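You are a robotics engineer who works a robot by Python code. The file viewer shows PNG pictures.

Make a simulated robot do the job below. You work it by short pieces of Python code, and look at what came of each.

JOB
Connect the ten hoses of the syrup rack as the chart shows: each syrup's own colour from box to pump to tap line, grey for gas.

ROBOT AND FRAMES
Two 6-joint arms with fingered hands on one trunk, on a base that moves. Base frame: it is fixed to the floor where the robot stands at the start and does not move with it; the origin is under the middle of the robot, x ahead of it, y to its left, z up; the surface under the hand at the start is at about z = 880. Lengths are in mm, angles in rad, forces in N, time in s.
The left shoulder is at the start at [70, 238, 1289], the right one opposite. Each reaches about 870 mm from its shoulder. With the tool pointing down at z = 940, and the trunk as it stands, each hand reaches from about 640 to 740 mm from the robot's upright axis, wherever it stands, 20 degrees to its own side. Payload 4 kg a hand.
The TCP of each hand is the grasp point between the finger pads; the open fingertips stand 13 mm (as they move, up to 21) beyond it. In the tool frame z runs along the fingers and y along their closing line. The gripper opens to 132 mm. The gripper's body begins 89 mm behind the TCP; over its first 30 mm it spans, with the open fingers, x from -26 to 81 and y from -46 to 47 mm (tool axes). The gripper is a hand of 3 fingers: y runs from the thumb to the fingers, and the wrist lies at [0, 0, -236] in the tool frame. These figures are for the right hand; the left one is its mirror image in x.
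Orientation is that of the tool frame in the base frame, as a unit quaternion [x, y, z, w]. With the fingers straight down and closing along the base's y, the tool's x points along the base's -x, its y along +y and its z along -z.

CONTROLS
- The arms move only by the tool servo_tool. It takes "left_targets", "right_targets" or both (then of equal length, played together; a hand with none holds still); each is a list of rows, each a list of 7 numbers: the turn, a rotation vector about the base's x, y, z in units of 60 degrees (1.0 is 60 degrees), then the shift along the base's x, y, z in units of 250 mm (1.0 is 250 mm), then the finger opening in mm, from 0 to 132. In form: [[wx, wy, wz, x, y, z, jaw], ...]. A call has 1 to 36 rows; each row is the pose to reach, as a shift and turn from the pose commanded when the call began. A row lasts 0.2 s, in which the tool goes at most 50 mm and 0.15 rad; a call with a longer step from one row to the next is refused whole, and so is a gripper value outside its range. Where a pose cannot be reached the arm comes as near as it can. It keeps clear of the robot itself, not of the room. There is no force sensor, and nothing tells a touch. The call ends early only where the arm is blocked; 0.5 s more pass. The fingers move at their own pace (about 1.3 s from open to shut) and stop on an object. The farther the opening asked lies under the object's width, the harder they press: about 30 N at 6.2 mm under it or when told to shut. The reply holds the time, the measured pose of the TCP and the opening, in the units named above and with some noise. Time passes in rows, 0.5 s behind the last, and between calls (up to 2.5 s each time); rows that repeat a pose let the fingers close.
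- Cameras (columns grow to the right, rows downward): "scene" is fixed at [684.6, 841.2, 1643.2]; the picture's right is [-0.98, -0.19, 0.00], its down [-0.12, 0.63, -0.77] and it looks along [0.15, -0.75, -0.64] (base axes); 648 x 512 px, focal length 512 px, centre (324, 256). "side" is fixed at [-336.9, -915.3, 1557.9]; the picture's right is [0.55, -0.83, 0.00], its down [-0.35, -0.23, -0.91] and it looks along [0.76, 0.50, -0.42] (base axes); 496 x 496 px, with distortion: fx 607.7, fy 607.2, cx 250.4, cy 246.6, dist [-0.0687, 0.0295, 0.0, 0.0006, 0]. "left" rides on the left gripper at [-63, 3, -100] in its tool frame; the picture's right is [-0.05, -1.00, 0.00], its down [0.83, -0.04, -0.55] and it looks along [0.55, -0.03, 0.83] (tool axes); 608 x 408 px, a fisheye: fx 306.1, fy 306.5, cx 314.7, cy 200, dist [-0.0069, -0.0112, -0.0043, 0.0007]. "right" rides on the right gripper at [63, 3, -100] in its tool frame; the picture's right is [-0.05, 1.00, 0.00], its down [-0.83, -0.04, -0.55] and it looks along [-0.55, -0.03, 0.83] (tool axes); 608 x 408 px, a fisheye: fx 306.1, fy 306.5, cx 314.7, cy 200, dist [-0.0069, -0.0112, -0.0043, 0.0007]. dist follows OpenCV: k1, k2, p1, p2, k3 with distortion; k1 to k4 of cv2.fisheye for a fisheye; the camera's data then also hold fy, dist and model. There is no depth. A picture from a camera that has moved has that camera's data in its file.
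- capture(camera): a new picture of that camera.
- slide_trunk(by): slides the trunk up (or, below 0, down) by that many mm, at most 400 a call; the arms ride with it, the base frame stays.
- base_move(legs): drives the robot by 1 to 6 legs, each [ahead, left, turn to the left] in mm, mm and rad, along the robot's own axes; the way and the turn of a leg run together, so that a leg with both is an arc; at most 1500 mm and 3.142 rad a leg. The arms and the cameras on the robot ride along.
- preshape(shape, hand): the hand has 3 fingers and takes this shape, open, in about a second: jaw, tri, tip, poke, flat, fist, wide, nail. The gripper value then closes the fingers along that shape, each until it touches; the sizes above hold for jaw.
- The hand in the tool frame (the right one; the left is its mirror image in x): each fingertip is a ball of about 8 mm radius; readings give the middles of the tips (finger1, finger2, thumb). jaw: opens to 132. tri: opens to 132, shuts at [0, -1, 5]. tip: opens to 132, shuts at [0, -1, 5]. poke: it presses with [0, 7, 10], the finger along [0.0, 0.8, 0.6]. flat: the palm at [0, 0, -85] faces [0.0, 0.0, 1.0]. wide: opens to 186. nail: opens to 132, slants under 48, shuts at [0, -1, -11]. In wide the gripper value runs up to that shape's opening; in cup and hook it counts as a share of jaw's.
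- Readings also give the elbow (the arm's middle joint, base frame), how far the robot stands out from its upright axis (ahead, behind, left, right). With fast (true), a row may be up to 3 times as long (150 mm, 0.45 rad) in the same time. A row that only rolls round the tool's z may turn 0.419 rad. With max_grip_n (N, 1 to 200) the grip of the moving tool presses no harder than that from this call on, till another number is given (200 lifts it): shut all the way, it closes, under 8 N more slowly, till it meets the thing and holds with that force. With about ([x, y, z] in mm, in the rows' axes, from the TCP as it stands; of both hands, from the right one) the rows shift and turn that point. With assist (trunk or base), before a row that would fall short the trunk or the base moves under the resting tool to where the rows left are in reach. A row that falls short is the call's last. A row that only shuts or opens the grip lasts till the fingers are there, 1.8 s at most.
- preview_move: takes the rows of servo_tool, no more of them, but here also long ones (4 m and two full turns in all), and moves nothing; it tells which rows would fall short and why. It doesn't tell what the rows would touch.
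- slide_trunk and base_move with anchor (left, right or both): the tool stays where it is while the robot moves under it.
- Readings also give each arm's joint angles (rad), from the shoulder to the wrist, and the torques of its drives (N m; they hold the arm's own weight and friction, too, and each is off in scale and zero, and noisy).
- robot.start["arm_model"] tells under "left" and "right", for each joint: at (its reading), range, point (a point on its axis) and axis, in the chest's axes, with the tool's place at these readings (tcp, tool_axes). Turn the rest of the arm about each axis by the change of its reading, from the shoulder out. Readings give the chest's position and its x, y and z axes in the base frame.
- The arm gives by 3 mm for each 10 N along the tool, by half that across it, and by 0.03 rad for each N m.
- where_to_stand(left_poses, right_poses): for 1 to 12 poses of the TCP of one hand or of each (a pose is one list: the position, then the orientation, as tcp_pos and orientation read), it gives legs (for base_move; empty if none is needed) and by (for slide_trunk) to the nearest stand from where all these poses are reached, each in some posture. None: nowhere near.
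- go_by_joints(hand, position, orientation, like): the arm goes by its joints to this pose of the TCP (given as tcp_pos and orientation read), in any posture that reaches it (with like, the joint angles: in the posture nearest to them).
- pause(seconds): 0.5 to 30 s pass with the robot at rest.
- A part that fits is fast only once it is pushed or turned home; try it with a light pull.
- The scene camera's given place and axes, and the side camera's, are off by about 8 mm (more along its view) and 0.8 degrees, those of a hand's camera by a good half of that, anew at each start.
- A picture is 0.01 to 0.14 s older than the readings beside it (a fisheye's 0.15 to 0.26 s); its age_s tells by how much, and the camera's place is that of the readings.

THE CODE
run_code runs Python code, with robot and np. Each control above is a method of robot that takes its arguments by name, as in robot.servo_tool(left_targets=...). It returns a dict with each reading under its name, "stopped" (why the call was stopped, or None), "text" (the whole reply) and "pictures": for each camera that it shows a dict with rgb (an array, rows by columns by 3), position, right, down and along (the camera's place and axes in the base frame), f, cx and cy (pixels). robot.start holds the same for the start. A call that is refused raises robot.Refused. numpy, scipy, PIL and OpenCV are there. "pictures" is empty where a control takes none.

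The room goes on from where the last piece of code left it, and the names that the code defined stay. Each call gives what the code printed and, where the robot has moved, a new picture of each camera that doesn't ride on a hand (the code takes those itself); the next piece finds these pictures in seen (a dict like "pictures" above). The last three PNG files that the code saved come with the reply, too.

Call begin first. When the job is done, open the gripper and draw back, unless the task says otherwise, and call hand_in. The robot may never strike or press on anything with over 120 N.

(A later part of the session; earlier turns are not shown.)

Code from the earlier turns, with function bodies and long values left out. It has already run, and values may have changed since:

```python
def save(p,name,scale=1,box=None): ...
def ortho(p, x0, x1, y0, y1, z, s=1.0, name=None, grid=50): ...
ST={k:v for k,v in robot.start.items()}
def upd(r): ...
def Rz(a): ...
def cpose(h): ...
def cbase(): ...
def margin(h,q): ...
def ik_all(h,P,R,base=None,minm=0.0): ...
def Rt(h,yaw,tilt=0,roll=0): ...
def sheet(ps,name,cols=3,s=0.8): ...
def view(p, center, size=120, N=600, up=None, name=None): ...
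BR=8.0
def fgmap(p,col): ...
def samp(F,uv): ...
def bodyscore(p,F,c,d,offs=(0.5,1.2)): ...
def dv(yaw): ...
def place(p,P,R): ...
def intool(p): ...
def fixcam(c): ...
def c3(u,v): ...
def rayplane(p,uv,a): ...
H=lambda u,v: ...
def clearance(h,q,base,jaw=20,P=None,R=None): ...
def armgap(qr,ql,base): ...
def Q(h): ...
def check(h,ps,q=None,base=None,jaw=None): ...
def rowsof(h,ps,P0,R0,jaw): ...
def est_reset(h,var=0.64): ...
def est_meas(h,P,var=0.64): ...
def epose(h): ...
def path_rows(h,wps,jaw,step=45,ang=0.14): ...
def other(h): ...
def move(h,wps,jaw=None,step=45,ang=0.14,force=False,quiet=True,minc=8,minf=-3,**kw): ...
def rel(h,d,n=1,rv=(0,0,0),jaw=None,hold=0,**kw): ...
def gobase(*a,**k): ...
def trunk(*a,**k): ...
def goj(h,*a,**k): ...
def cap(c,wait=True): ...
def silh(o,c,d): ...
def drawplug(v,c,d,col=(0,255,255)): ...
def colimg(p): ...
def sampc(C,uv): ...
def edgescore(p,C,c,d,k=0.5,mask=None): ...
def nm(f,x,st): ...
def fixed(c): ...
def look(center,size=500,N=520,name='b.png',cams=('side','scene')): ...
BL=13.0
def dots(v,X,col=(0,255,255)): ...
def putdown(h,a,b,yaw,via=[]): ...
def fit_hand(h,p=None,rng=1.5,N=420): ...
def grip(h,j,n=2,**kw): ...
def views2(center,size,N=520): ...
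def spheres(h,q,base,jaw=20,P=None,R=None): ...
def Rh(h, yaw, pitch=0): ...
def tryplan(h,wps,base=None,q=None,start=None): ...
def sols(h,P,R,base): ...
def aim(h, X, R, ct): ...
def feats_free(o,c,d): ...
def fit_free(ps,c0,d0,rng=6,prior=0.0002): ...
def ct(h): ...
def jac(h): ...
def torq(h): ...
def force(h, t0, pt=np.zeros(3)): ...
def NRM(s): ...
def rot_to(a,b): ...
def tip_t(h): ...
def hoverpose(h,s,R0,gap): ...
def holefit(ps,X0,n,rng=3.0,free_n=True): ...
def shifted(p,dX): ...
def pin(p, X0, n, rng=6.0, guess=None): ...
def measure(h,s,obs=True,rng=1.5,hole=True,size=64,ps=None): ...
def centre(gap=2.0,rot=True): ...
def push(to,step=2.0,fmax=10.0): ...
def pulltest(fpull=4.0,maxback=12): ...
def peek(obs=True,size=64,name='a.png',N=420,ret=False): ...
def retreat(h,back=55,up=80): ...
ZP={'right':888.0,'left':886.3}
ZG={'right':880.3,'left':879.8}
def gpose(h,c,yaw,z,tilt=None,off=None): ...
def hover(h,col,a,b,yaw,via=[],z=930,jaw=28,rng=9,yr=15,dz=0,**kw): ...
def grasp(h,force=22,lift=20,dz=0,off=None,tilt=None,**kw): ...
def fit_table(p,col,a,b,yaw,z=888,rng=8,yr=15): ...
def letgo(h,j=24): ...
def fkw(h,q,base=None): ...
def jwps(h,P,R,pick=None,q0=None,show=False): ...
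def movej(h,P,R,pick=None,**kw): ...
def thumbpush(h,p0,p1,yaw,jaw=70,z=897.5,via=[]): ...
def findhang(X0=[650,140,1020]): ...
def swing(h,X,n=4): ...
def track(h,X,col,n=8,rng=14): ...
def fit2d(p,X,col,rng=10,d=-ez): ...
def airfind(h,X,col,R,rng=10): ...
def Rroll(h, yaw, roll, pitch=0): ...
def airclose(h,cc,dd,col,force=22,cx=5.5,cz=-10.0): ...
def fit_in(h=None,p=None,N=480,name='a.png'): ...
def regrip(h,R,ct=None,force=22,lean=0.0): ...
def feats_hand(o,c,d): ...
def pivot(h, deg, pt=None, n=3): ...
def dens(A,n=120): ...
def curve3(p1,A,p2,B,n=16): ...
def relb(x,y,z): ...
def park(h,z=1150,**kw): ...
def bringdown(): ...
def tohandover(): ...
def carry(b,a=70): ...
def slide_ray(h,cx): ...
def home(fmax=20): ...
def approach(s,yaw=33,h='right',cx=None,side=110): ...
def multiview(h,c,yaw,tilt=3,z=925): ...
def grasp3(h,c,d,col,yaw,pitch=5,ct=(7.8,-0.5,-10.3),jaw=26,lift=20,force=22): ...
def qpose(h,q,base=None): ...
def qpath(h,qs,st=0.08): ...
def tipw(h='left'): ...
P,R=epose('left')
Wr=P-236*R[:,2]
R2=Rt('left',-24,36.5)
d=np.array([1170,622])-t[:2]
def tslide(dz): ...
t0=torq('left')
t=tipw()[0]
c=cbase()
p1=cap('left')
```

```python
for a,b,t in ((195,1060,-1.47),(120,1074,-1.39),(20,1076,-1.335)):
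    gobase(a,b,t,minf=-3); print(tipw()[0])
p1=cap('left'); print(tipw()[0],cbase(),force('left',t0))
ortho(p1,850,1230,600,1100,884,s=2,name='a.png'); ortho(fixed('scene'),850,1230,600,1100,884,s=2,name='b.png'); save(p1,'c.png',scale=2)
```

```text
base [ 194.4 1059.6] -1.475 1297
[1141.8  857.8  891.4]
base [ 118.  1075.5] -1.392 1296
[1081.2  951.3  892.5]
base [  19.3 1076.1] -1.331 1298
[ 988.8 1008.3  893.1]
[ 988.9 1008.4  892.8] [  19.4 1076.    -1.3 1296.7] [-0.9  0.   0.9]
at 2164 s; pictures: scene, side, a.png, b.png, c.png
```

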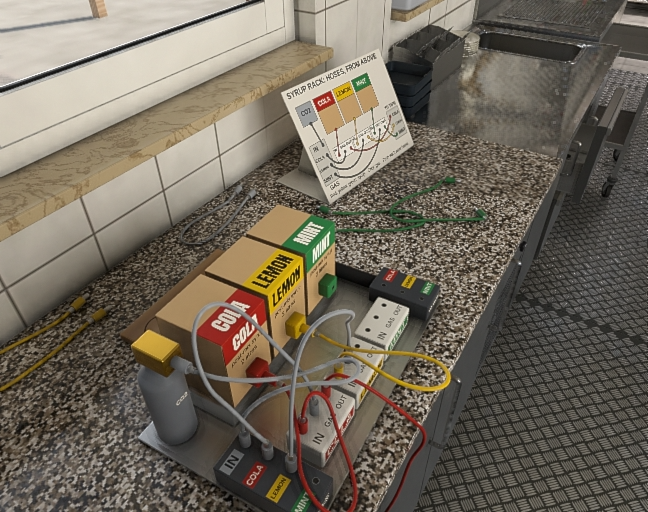

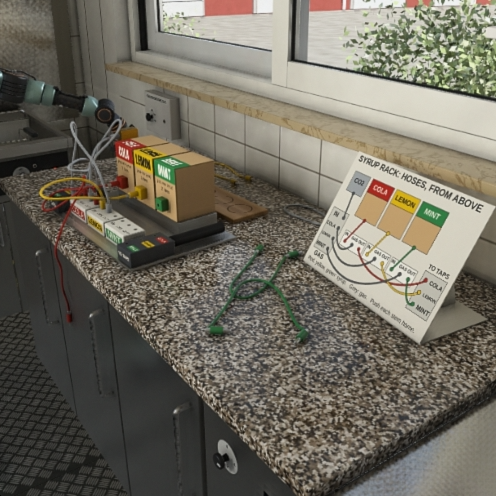

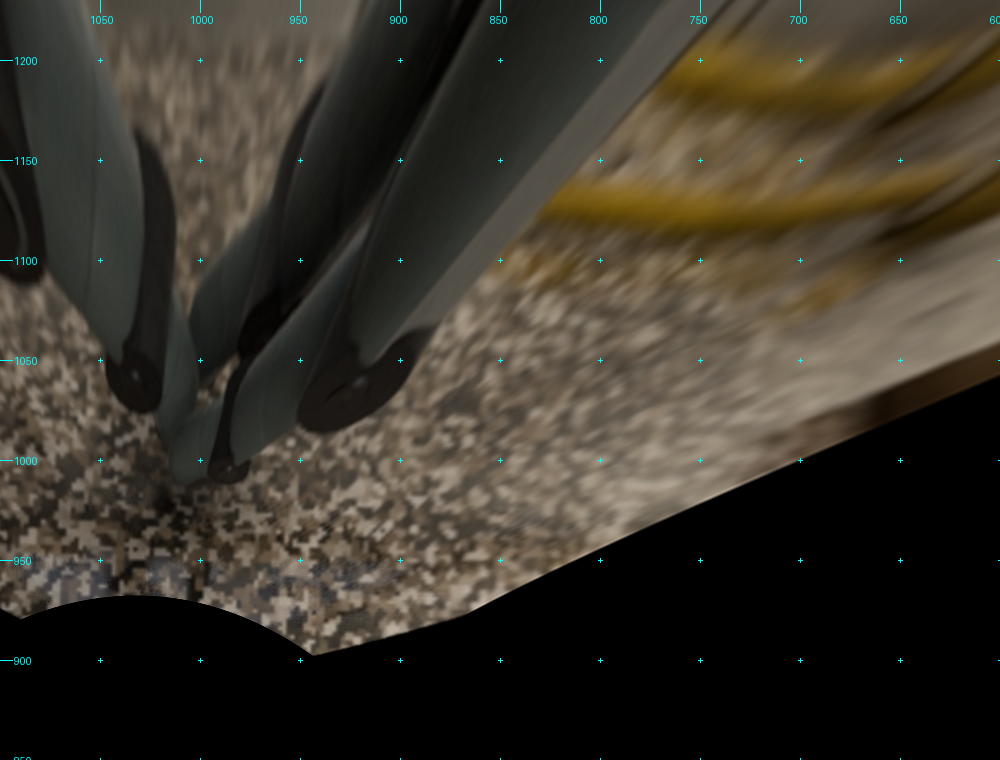

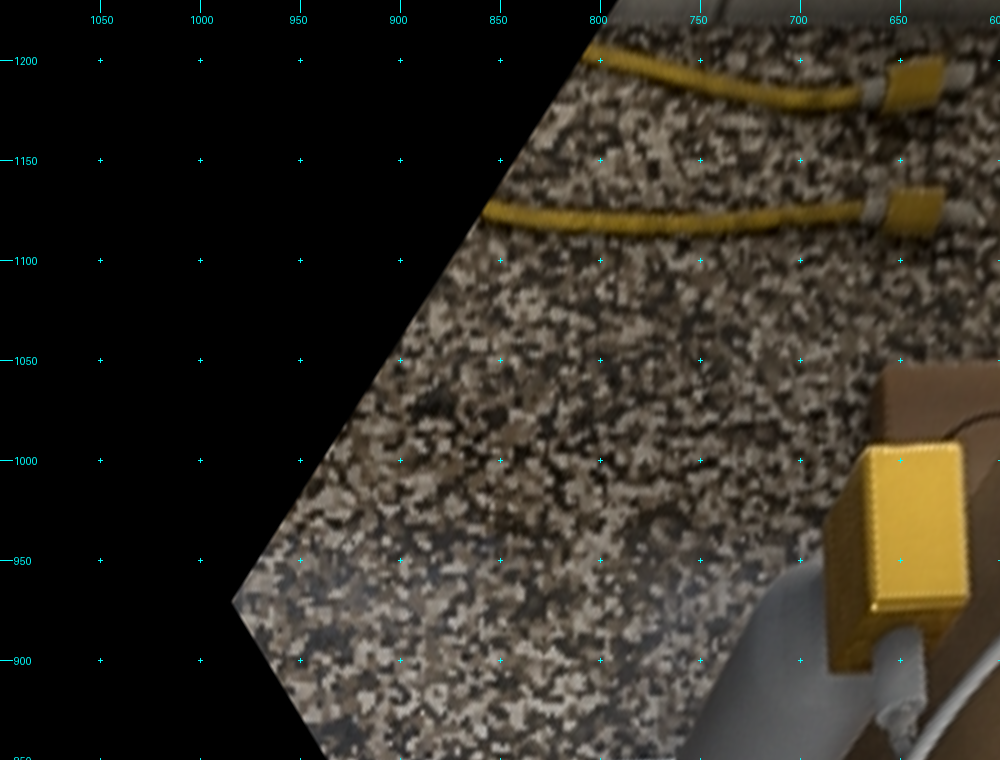

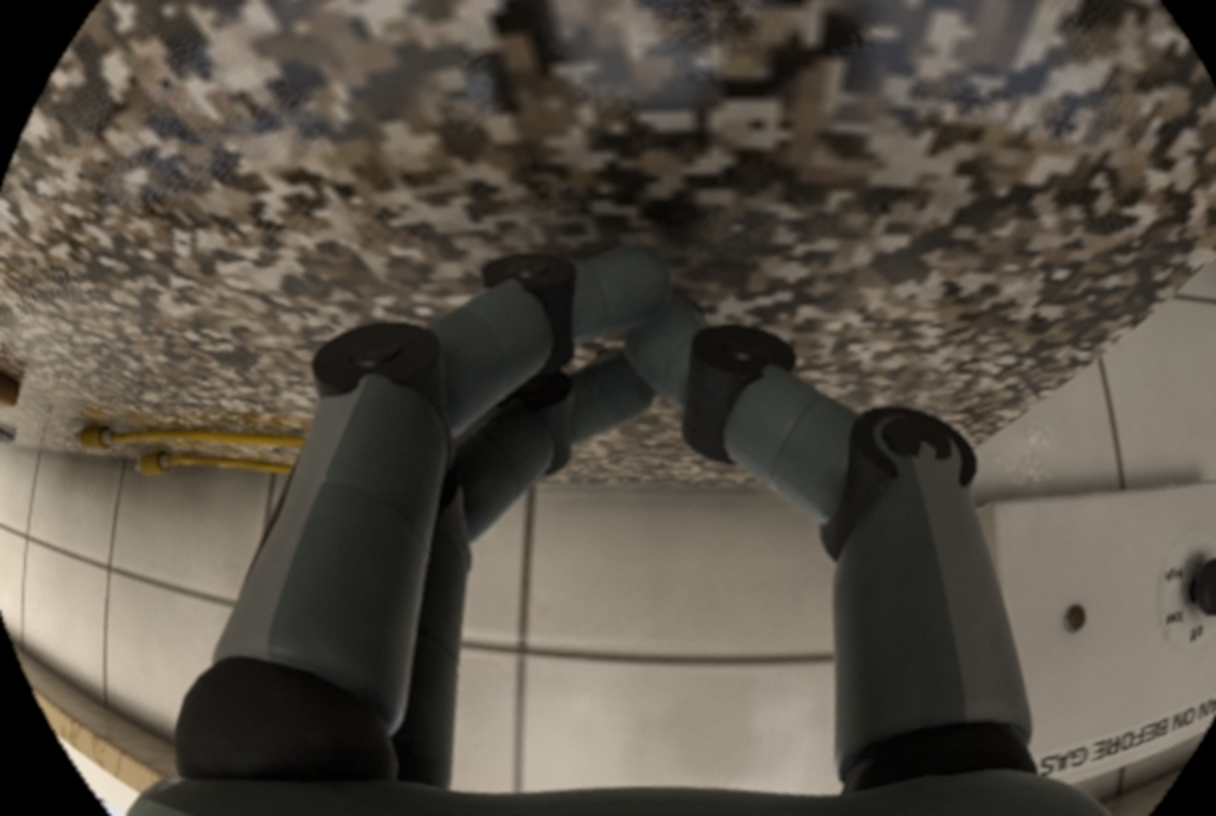

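```python
tslide(25)
def tipto(a,b,t=None,minf=-3):
    c=cbase(); t=c[2] if t is None else t; off=Rz(t-c[2])[:2,:2]@(tipw()[0][:2]-c[:2])
    gobase(a-off[0],b-off[1],t,minf=minf)
tipto(1150,825,-1.47); tipto(1165,825)
p1=cap('left'); print(tipw()[0],cbase(),clearance('left',Q('left'),cbase(),0))
ortho(p1,1040,1230,580,940,884,s=2.5,name='a.png')
```

```text
base [ 195.1 1019.1] -1.473 1321
base [ 217.3 1030.2] -1.472 1321
[1165.4  826.   917.5] [ 217.3 1030.2   -1.5 1322.7] [(39.8, 'sill', 'hand'), (21.2, 'wall', 'finger')]
at 2170 s; pictures: scene, side, a.png
```

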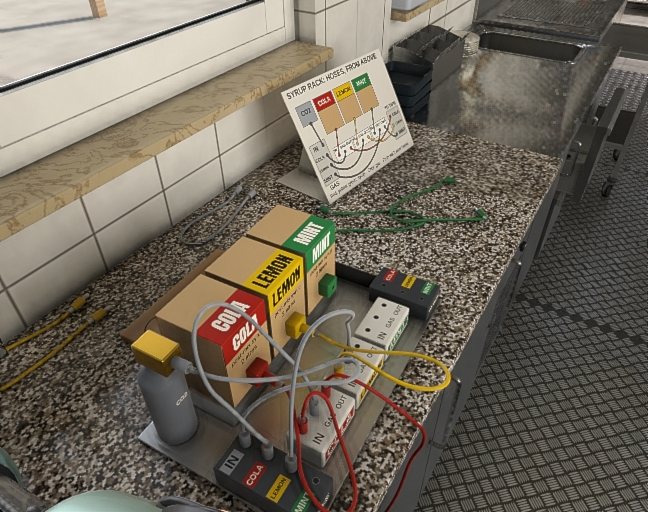

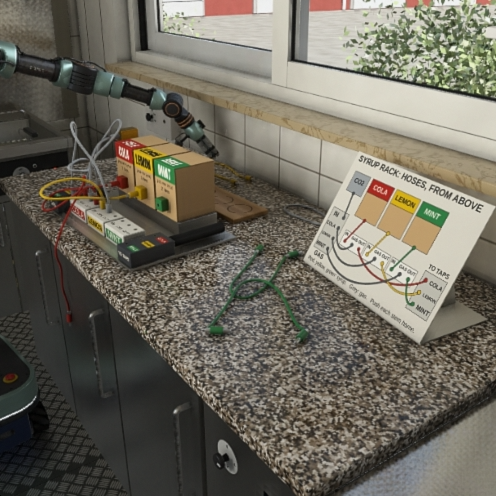

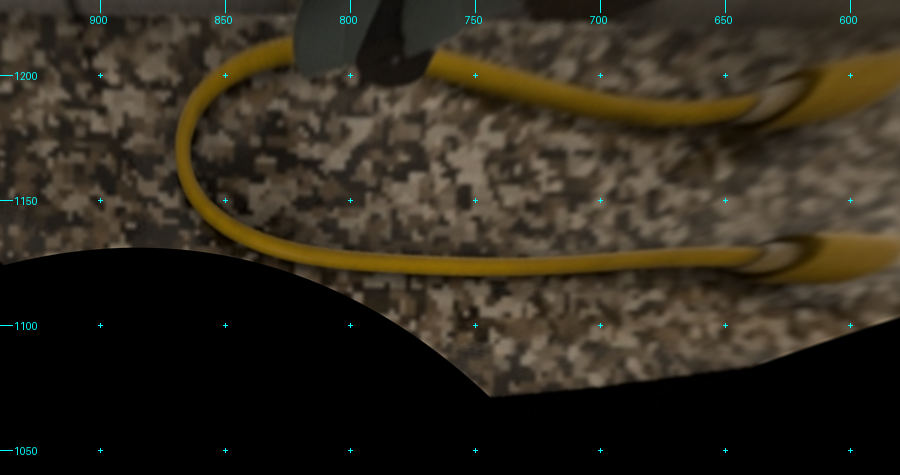

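```python
tslide(-(tipw()[0][2]-892)); cap('left'); t0=torq('left'); print(tipw()[0])
for i in range(7):
    tslide(-1.0); cap('left'); F=force('left',t0); print(round(tipw()[0][2],1),round(cbase()[3],1),F)
    if F[2]<-2.0: break
```

```text
[1164.8  825.8  891.6]
891.1 1295.0 [-0.   0.3 -0.1]
890.7 1295.0 [-0.   0.3 -3.5]
at 2176 s; pictures: scene, side
```

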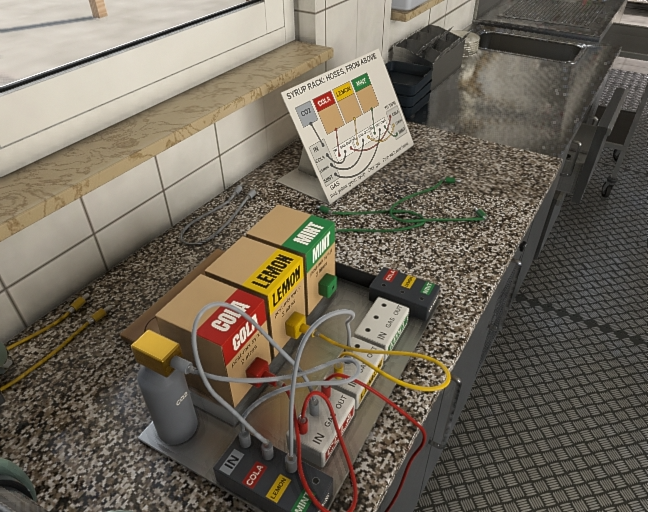

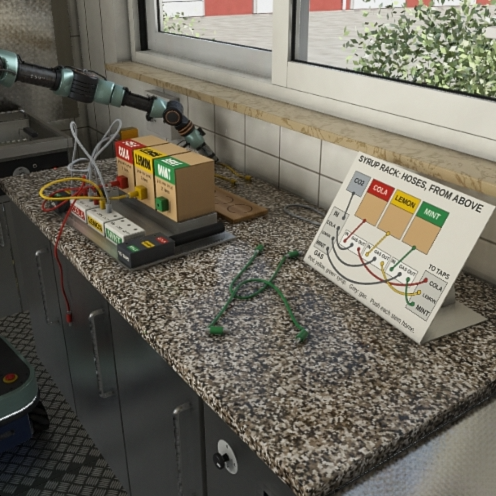

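```python
tslide(0.6); ims=[]
for a,b in ((1150,870),(1125,915),(1090,950),(1045,980)):
    tipto(a,b,cbase()[2]+0.03); p1=cap('left'); print(tipw()[0],force('left',t0)); ims.append(p1)
sheet(ims,'a.png',cols=2,s=1.1)
```

```text
base [ 194.4 1043.6] -1.444 1297
[1150.2  869.9  889.7] [-0.2 -0.2 -1.8]
base [ 162.6 1060.2] -1.413 1296
[1125.7  916.9  891.5] [ 0.8 -0.5 -3.1]
base [ 125.3 1064.6] -1.376 1295
[1089.9  949.3  893. ] [ 0.7  0.4 -2.2]
base [  81.9 1069.7] -1.353 1295
[1045.6  977.6  891.5] [-0.   0.2  0.3]
at 2191 s; pictures: scene, side, a.png
```

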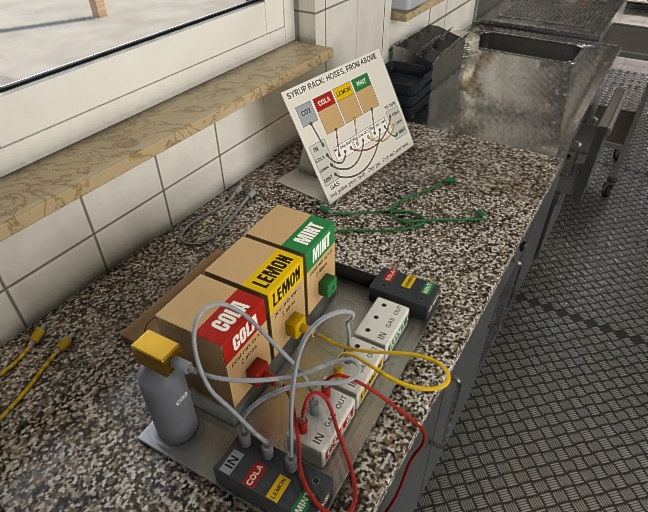

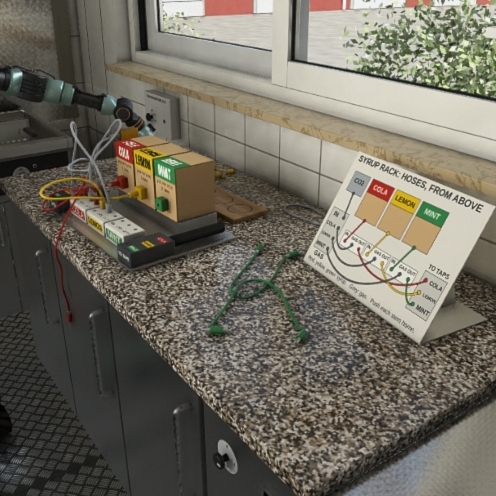

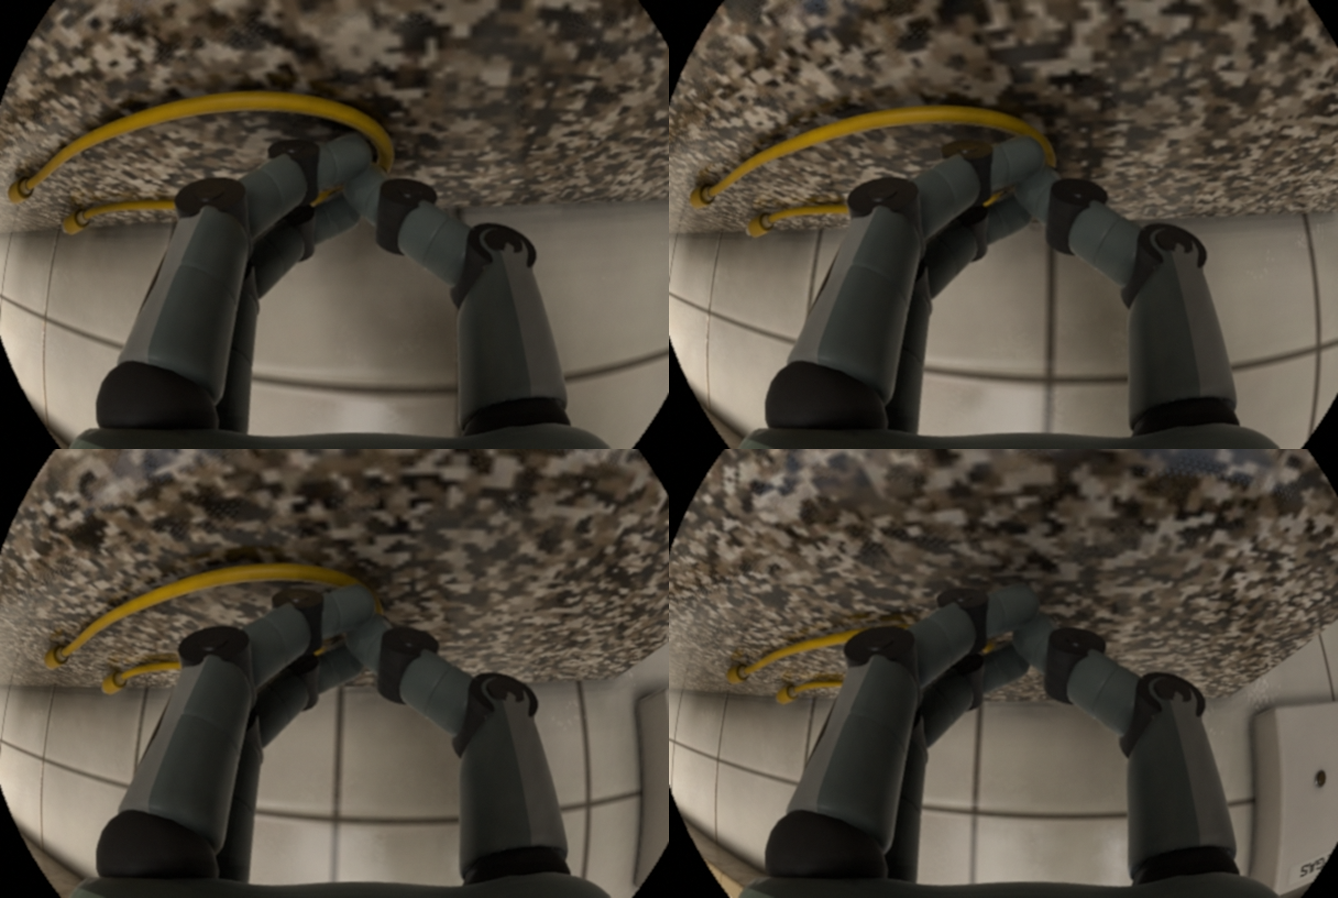

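```python
tslide(100)
upd(robot.preshape(shape='nail',hand='left')); grip('left',28)
P,R=epose('left'); Wr=P-236*R[:,2]; W=[]
for tl in np.linspace(32,6,6):
    R2=Rt('left',-15,tl); W.append((Wr+236*R2[:,2],R2))
move('left',W)
p1=cap('left'); print(cpose('left')[0],cbase(),np.round(Q('left'),2).tolist())
ortho(p1,850,1230,640,1100,884,s=2,name='a.png'); save(p1,'c.png',scale=2)
```

```text
[939.4 998.9 956.9] [  82.  1069.7   -1.4 1396. ] [-0.14, 1.27, 0.0, 0.65, 1.48, -1.14, -1.4]
at 2201 s; pictures: scene, side, a.png, c.png
```

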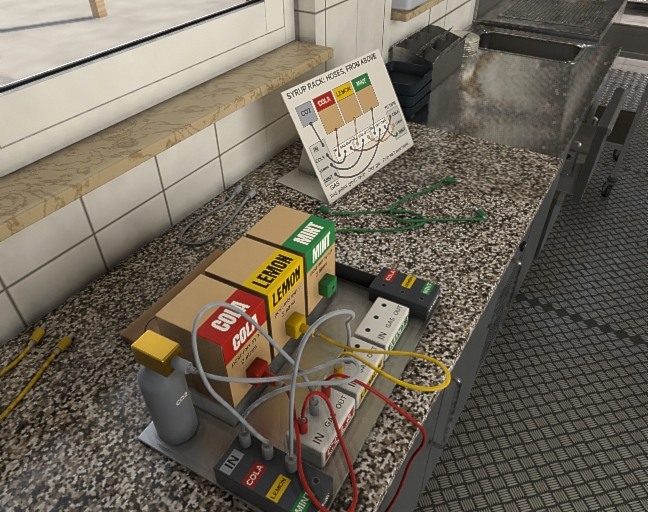

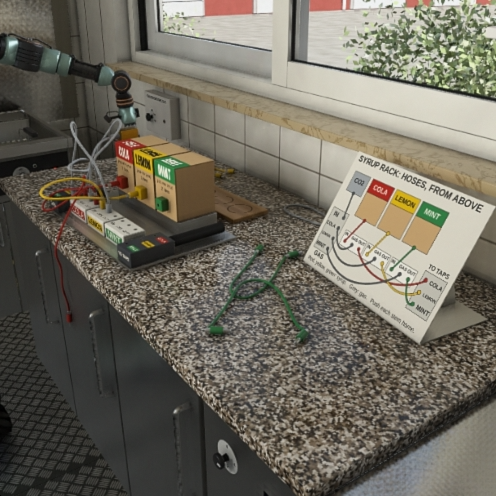

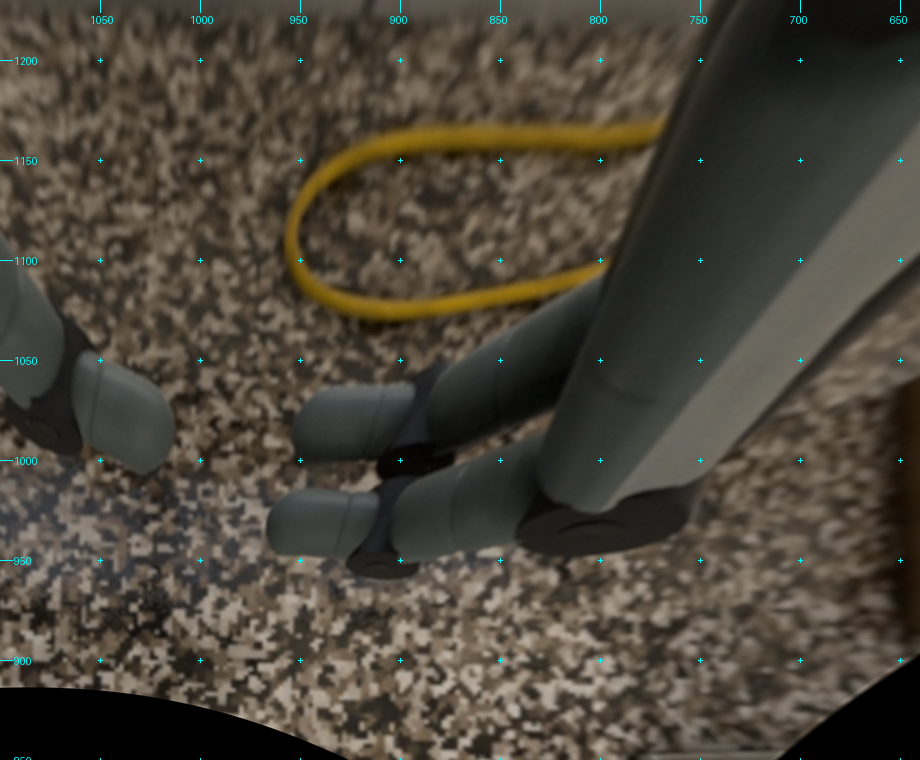

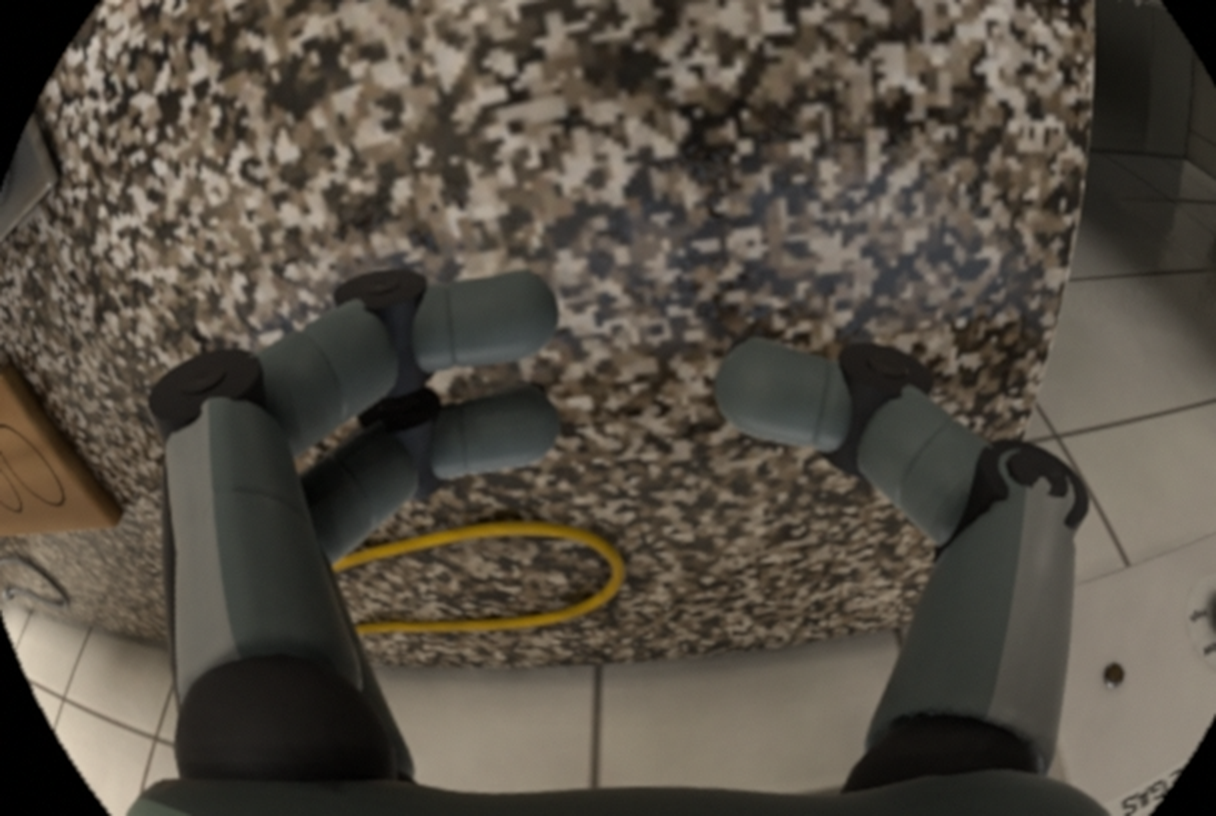

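```python
ortho(fixed('scene'),980,1230,560,900,888,s=3,name='a.png')
```

```text
at 2201 s; pictures: a.png
```

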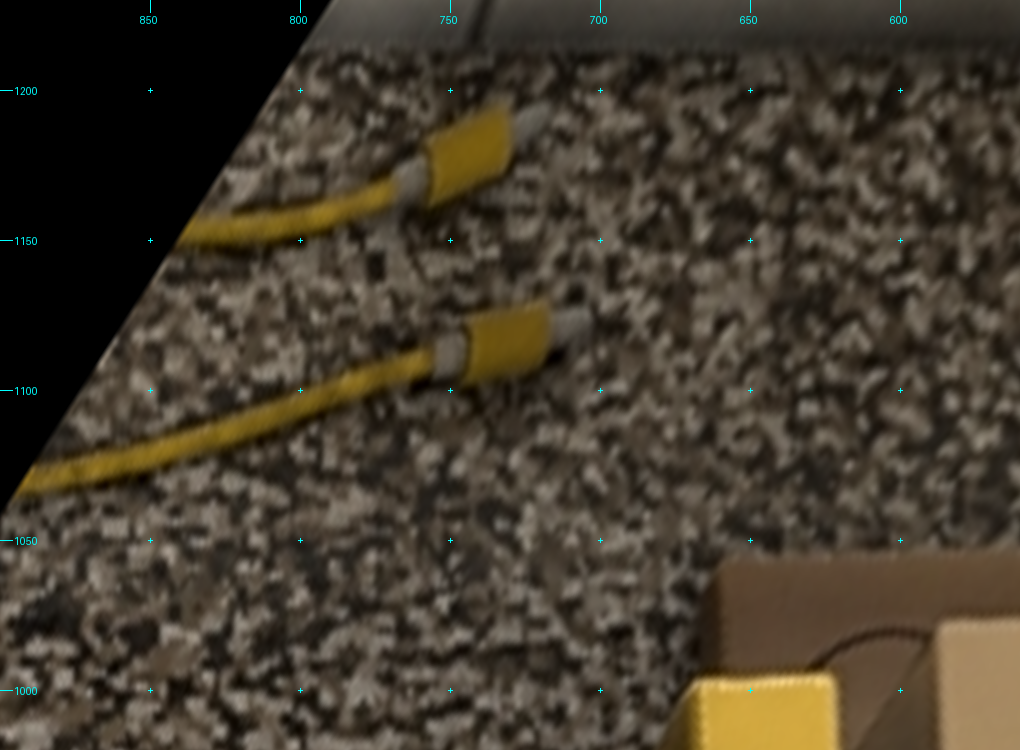

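```python
print(BR,BL,ZP,ZG)
res=[]
for bb in (920,950,980):
  for tz in (1240,1260,1280,1300):
    for roll in (11,14):
        base=np.array([250,bb,-np.pi/2,tz]); R=Rt('left',-78,0,roll); P=np.array([1120,718,894.])-R@np.array([7.8,-.5,4.5])
        for qq in ik_all('left',P,R,base):
            if qq[5]<0:
                c=clearance('left',qq,base,30,P,R)[0]; res.append((c[0],round(float(margin('left',qq)),2),bb,tz,roll,c[1],c[2],np.round(qq,2).tolist()))
res.sort(reverse=True)
for r in res: print(r)
```

```text
8.0 13.0 {'right': 888.0, 'left': 888.0} {'right': 880.3, 'left': 879.8}
(25.5, 0.64, 950, 1300, 14, 'sill', 'fore', [-0.24, 1.35, 0.0, 0.67, 1.42, -1.1, -2.22])
(25.5, 0.17, 950, 1280, 14, 'sill', 'fore', [-0.98, 1.66, 0.0, 0.74, 2.21, -0.85, -2.27])
(25.4, 0.7, 980, 1240, 14, 'sill', 'fore', [-0.26, 1.47, 0.0, 0.73, 1.49, -1.18, -2.16])
(25.4, 0.64, 950, 1280, 14, 'sill', 'fore', [-0.51, 1.48, 0.0, 0.74, 1.69, -1.02, -2.19])
(25.4, 0.37, 980, 1240, 14, 'sill', 'fore', [-0.78, 1.67, 0.0, 0.73, 2.03, -0.98, -2.21])
(25.4, 0.04, 980, 1260, 14, 'sill', 'fore', [-1.11, 1.77, 0.0, 0.68, 2.41, -0.87, -2.31])
(25.3, 0.59, 980, 1280, 14, 'sill', 'fore', [0.04, 1.3, 0.0, 0.62, 1.17, -1.22, -2.23])
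(25.3, 0.5, 980, 1300, 14, 'sill', 'fore', [0.16, 1.23, 0.0, 0.54, 1.06, -1.2, -2.28])
(25.2, 0.65, 980, 1260, 14, 'sill', 'fore', [-0.08, 1.37, 0.0, 0.68, 1.3, -1.22, -2.19])
(13.4, 0.63, 950, 1260, 11, 'sill', 'fore', [-0.42, 1.48, 0.0, 0.67, 1.7, -1.12, -2.27])
(13.4, 0.57, 980, 1240, 11, 'sill', 'fore', [0.08, 1.36, 0.0, 0.6, 1.23, -1.32, -2.28])
(13.4, 0.22, 950, 1260, 11, 'sill', 'fore', [-0.93, 1.66, 0.0, 0.67, 2.25, -0.96, -2.35])
(13.3, 0.6, 920, 1300, 11, 'sill', 'fore', [-0.44, 1.41, 0.0, 0.63, 1.69, -1.06, -2.32])
(13.3, 0.57, 950, 1280, 11, 'sill', 'fore', [-0.16, 1.36, 0.0, 0.61, 1.43, -1.18, -2.3])
(13.3, 0.41, 980, 1280, 11, 'sill', 'fore', [0.31, 1.24, 0.0, 0.45, 1.01, -1.28, -2.37])
(13.3, 0.03, 980, 1240, 11, 'sill', 'fore', [-1.12, 1.78, 0.0, 0.6, 2.5, -0.98, -2.4])
(13.2, 0.5, 980, 1260, 11, 'sill', 'fore', [0.19, 1.3, 0.0, 0.54, 1.12, -1.31, -2.32])
at 2201 s; pictures: none, as the robot has not moved
```

```python
upd(robot.preshape(shape='jaw',hand='left')); grip('left',28)
base=np.array([250,965,-np.pi/2,1290]); R=Rt('left',-78,0,12); P=np.array([1120,718,893.])-R@np.array([7.8,-.5,4.5])
qg=[x for x in ik_all('left',P,R,base) if x[5]<0]; print(np.round(qg,2).tolist()); qg=min(qg,key=lambda x:x[1])
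move('left',qpath('left',[qg]),minc=25,minf=25)
trunk(1322)
gobase(150,1000,-np.pi/2); gobase(243,965,-np.pi/2)
p1=cap('left'); print(cpose('left')[0],cbase(),clearance('left',Q('left'),cbase(),28))
c,yaw,v=fit_table(p1,'y',1120,718,-78,z=888,rng=11,yr=15); save(v,'a.png'); save(p1,'b.png',scale=2)
```

```text
[[0.07, 1.28, 0.0, 0.55, 1.2, -1.21, -2.31]]
trunk 1322
base [146.4 996.7] -1.565 1322
base [243.3 965. ] -1.578 1321
[1113.1  724.4  930.4] [ 243.2  965.1   -1.6 1321.6] [(28.3, 'sill', 'fore'), (29.8, 'board', 'finger')]
plug [1120.9  711.2  888. ] yaw -78.5 score 0.67
at 2214 s; pictures: scene, side, a.png, b.png
```

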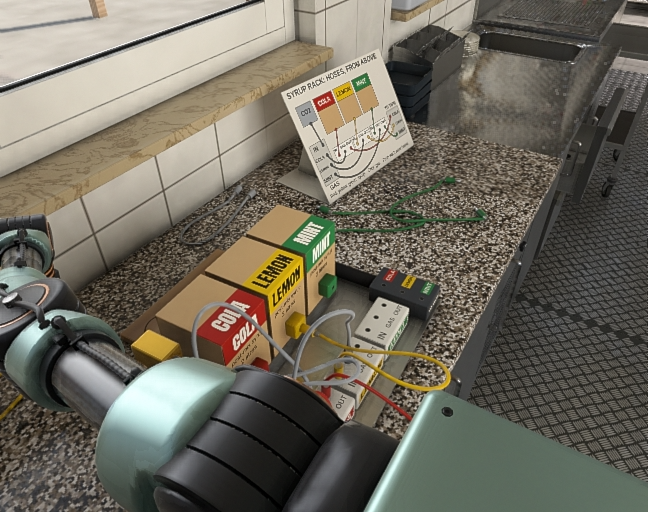

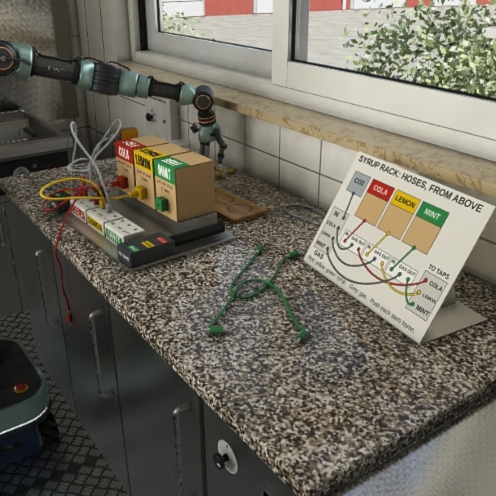

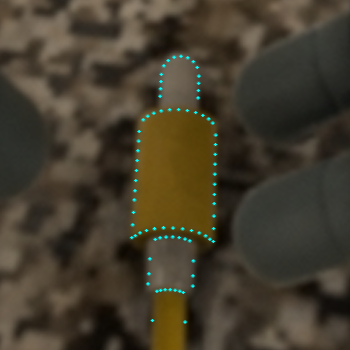

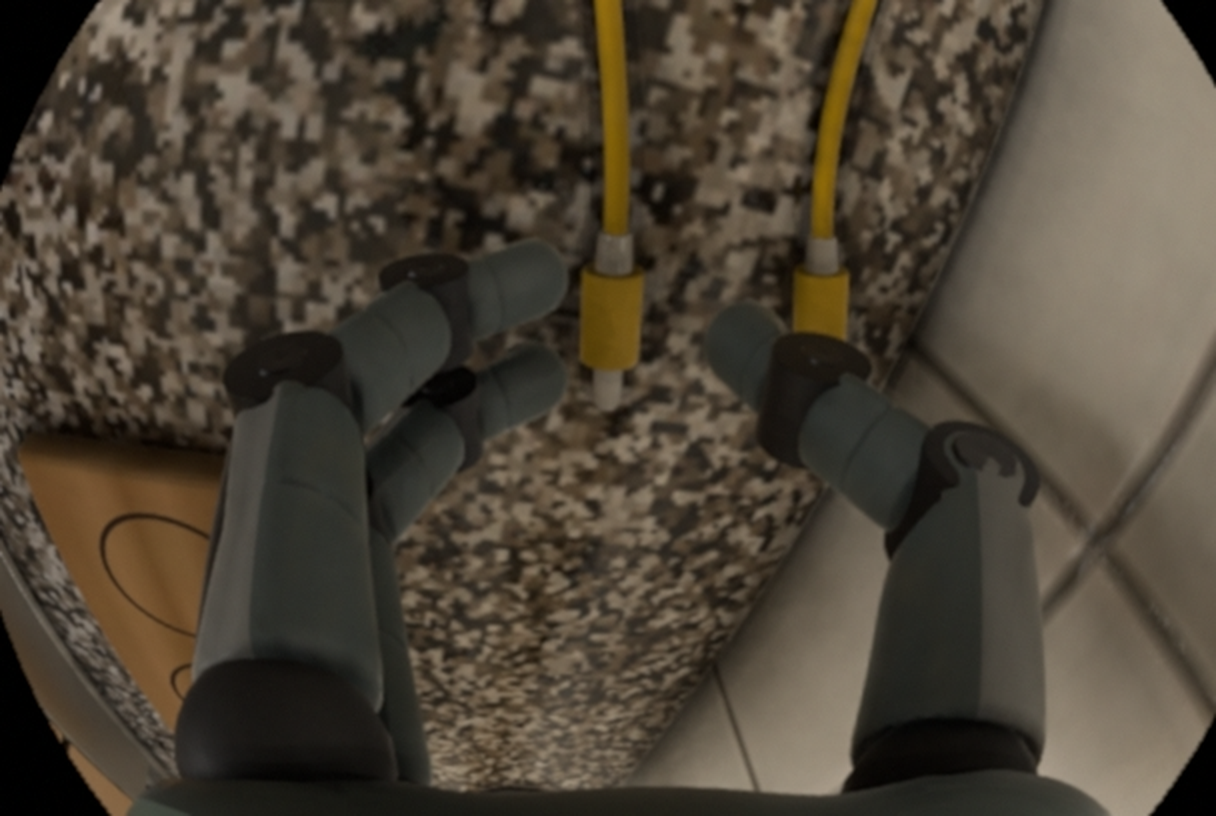

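```python
cp=c.copy(); ct=np.array([6.0,-.5,4.5])
grip('left',25)
P,R=epose('left'); G=np.r_[cp[:2],893]-R@ct; d=G-P; print(d)
cb=cbase(); gobase(min(250,cb[0]+d[0]),cb[1]+d[1],cb[2]); cap('left')
tslide(-(tipw()[0][2]-899))
p1=cap('left'); cp,yaw,v1=fit_table(p1,'y',cp[0],cp[1],-78.5,z=888,rng=3,yr=0)
P,R=epose('left'); G=np.r_[cp[:2],893]-R@ct; d=G-P; print(d,tipw())
rel('left',[d[0],d[1],0]); t0=torq('left')
rel('left',[0,0,-(tipw()[0][2]-890)],2); print(force('left',t0))
p1=cap('left'); cp,yaw,v2=fit_table(p1,'y',cp[0],cp[1],-78.5,z=888,rng=0,yr=0); P,R=epose('left'); print(tipw(),R.T@(cp-P))
sheet([v1,v2],'a.png',2,1)
```

```text
[  3.5  -7.1 -33.2]
base [244.9 957.4] -1.569 1323
plug [1120.1  711.   888. ] yaw -78.5 score 0.63
[  0.2  -0.5 -11.3] [[1096.1  724.5  899.1]
 [1101.7  701.1  900.1]
 [1138.6  720.9  908.8]]
[ 0.1 -0.8  0.4]
plug [1120.1  710.4  888. ] yaw -78.2 score 0.63
[[1096.3  724.   890. ]
 [1101.9  700.6  891. ]
 [1138.8  720.4  899.7]] [ 6.6  1.  11.5]
at 2221 s; pictures: scene, side, a.png
```

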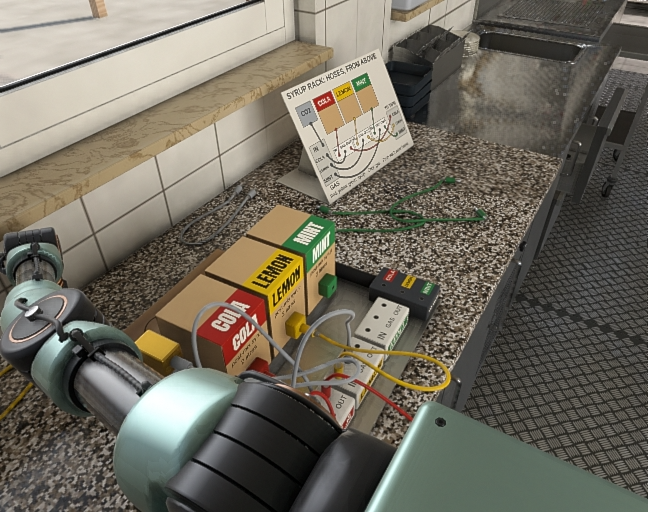

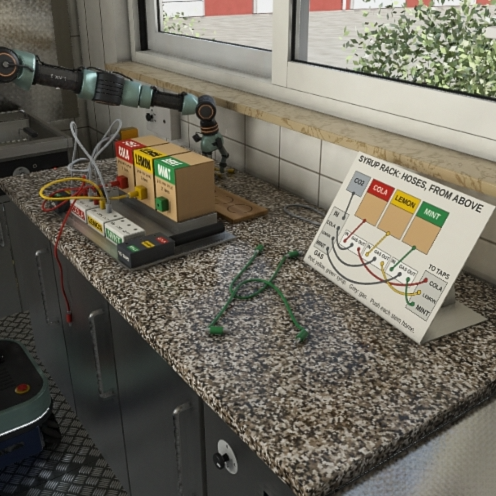

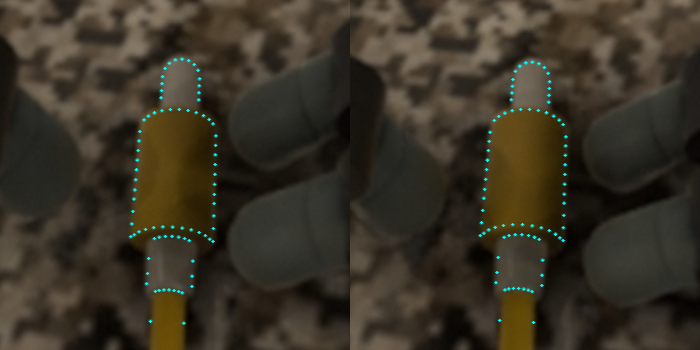

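```python
grip('left',18,3); t0=torq('left')
for i in range(7):
    rel('left',[0,0,-1]); F=force('left',t0); print(round(tipw()[0][2],1),F)
    if F[2]<-3: break
grip('left',0,max_grip_n=5); grip('left',0,max_grip_n=12); print(ST['left_finger_gap'],force('left',t0),ST['left_fingertips'])
pa=cap('left'); rel('left',[0,0,5],2); pb=cap('left'); print(ST['left_finger_gap'])
sheet([view(x,cp,80,420,up=dv(-78)) for x in (pa,pb)],'a.png',2,1)
```

```text
889.8 [-0.1  0.1 -0.1]
888.8 [-0.2  0.2  0. ]
888.1 [ 0.2  0.2 -1. ]
887.0 [ 0.9 -0.4 -3.6]
11.4 [ 0.2 -0.2 -2. ] [[-11.4, 9.6, 4.4], [13.0, 13.4, 5.5], [0.5, -14.1, 4.4]]
10.7
at 2228 s; pictures: scene, side, a.png
```

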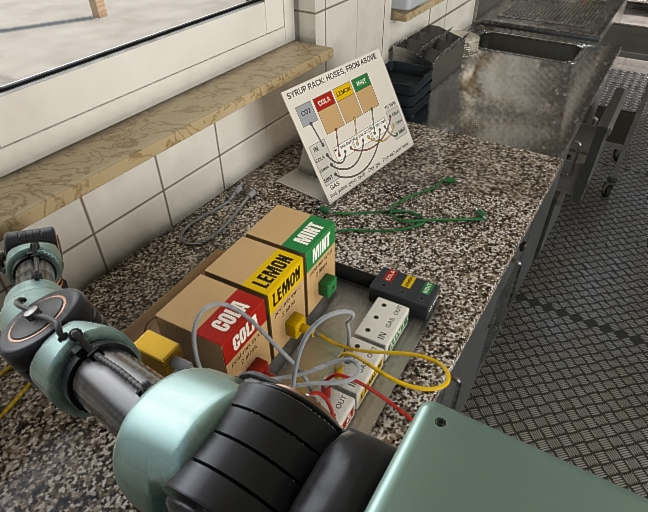

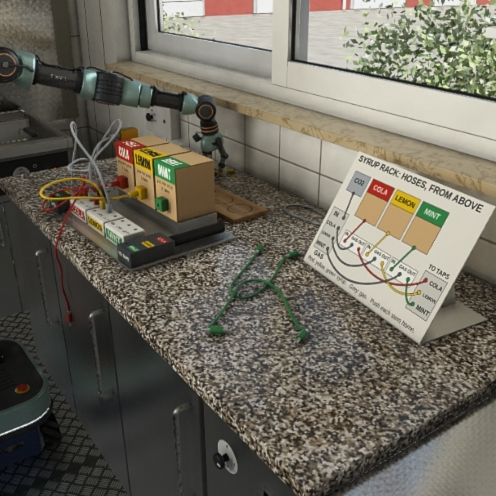

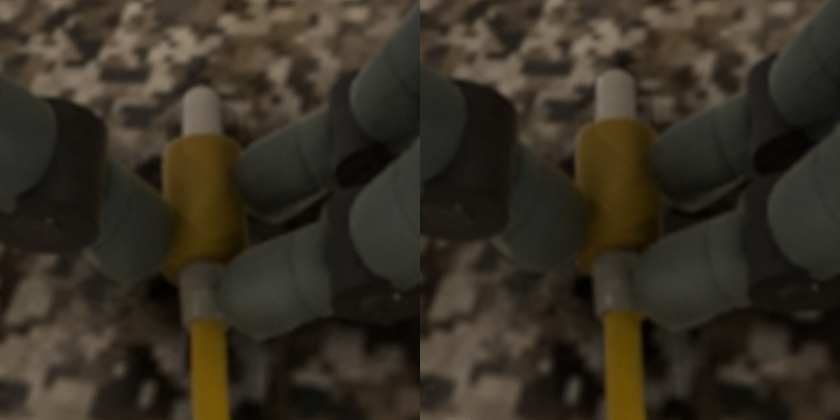

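```python
def tcpto(h,a,b,t=None,minf=-5):
    c=cbase(); t=c[2] if t is None else t; off=Rz(t-c[2])[:2,:2]@(epose(h)[0][:2]-c[:2])
    gobase(a-off[0],b-off[1],t,minf=minf)
for a,b,t in ((1080,775,-1.53),(950,880,-1.43),(800,915,-1.39)):
    tcpto('left',a,b,t); print(ST['left_finger_gap'],cpose('left')[0])
    if ST['left_finger_gap']<4: break
p1=cap('left'); save(p1,'a.png',scale=2)
```

```text
base [200.2 980.7] -1.533 1300
7.9 [1080.2  774.2  899.6]
base [ 53.3 998.2] -1.433 1301
7.8 [948.8 880.8 901.8]
base [-105.9  990. ] -1.393 1302
0.0 [796.7 910.7 901. ]
at 2236 s; pictures: scene, side, a.png
```

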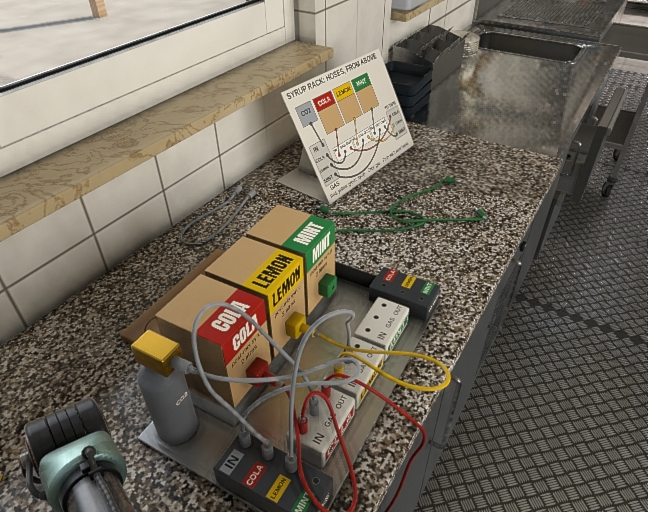

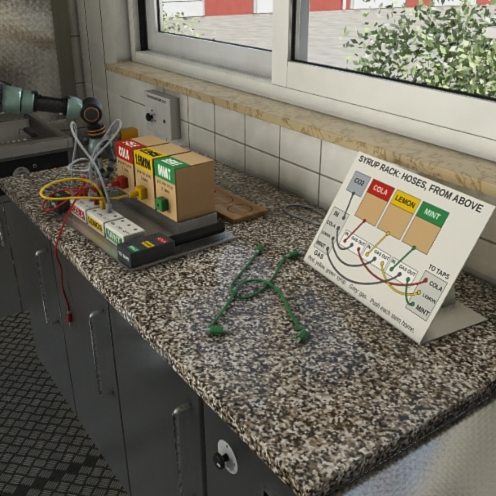

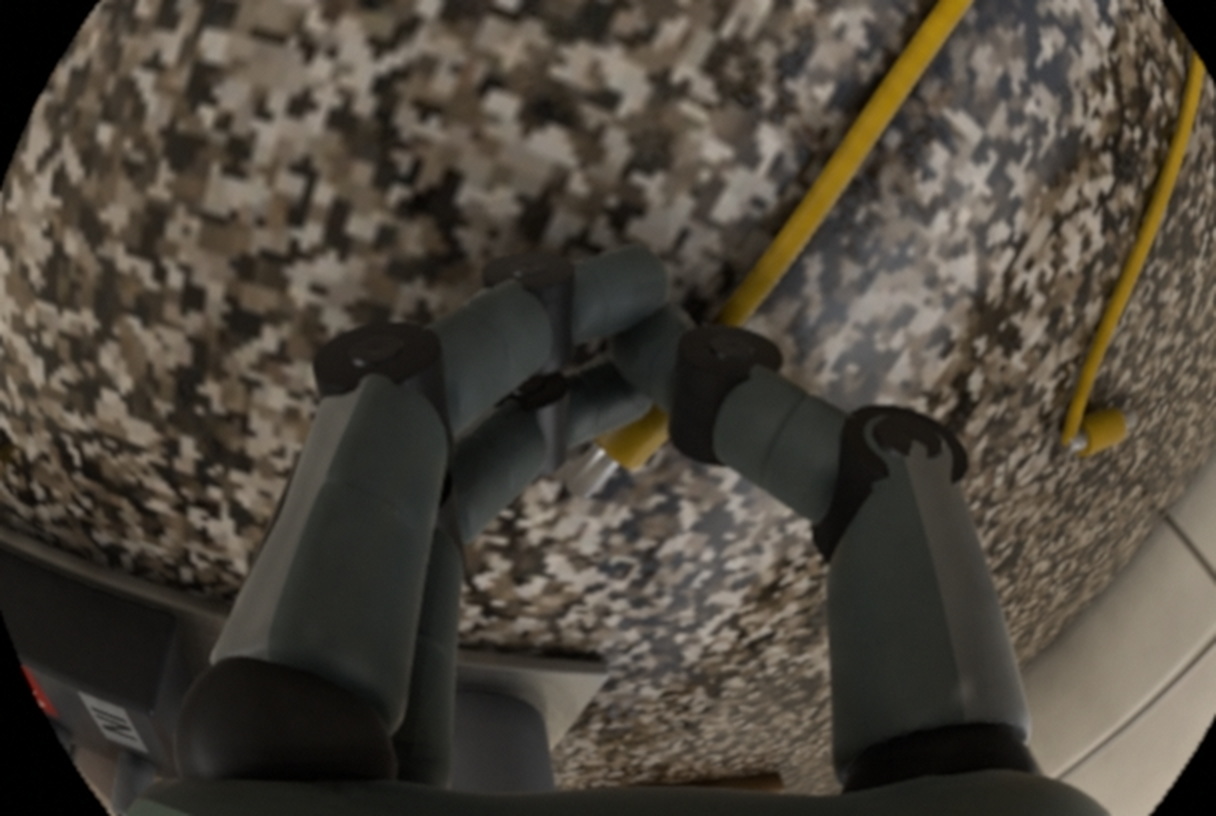

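```python
tslide(90); grip('left',40)
p1=cap('left'); ortho(p1,650,1150,750,1170,888,s=2,name='a.png')
tslide(98)
upd(robot.preshape(shape='nail',hand='left')); grip('left',28)
W=qpath('left',[[0.5,1.25,0,0.8,1.2,-0.6,-0.6],[0.5,1.15,0,1.9,1.0,-0.6,0.3],[-0.13,0.14,0,2.3,0.41,-1.05,1.34]])
tryplan('left',W); move('left',W,minc=25,minf=25); print(cbase(),cpose('left')[0])
```

```text
left margin 0.21 jump 0.08 [-0.13, 0.14, 0.0, 2.3, 0.41, -1.05, 1.34] [(42.3, 'loops', 'cam'), (31.4, 'co2', 'finger')]
[-105.9  990.    -1.4 1487.9] [ 170.6  493.5 1222.8]
at 2258 s; pictures: scene, side, a.png
```

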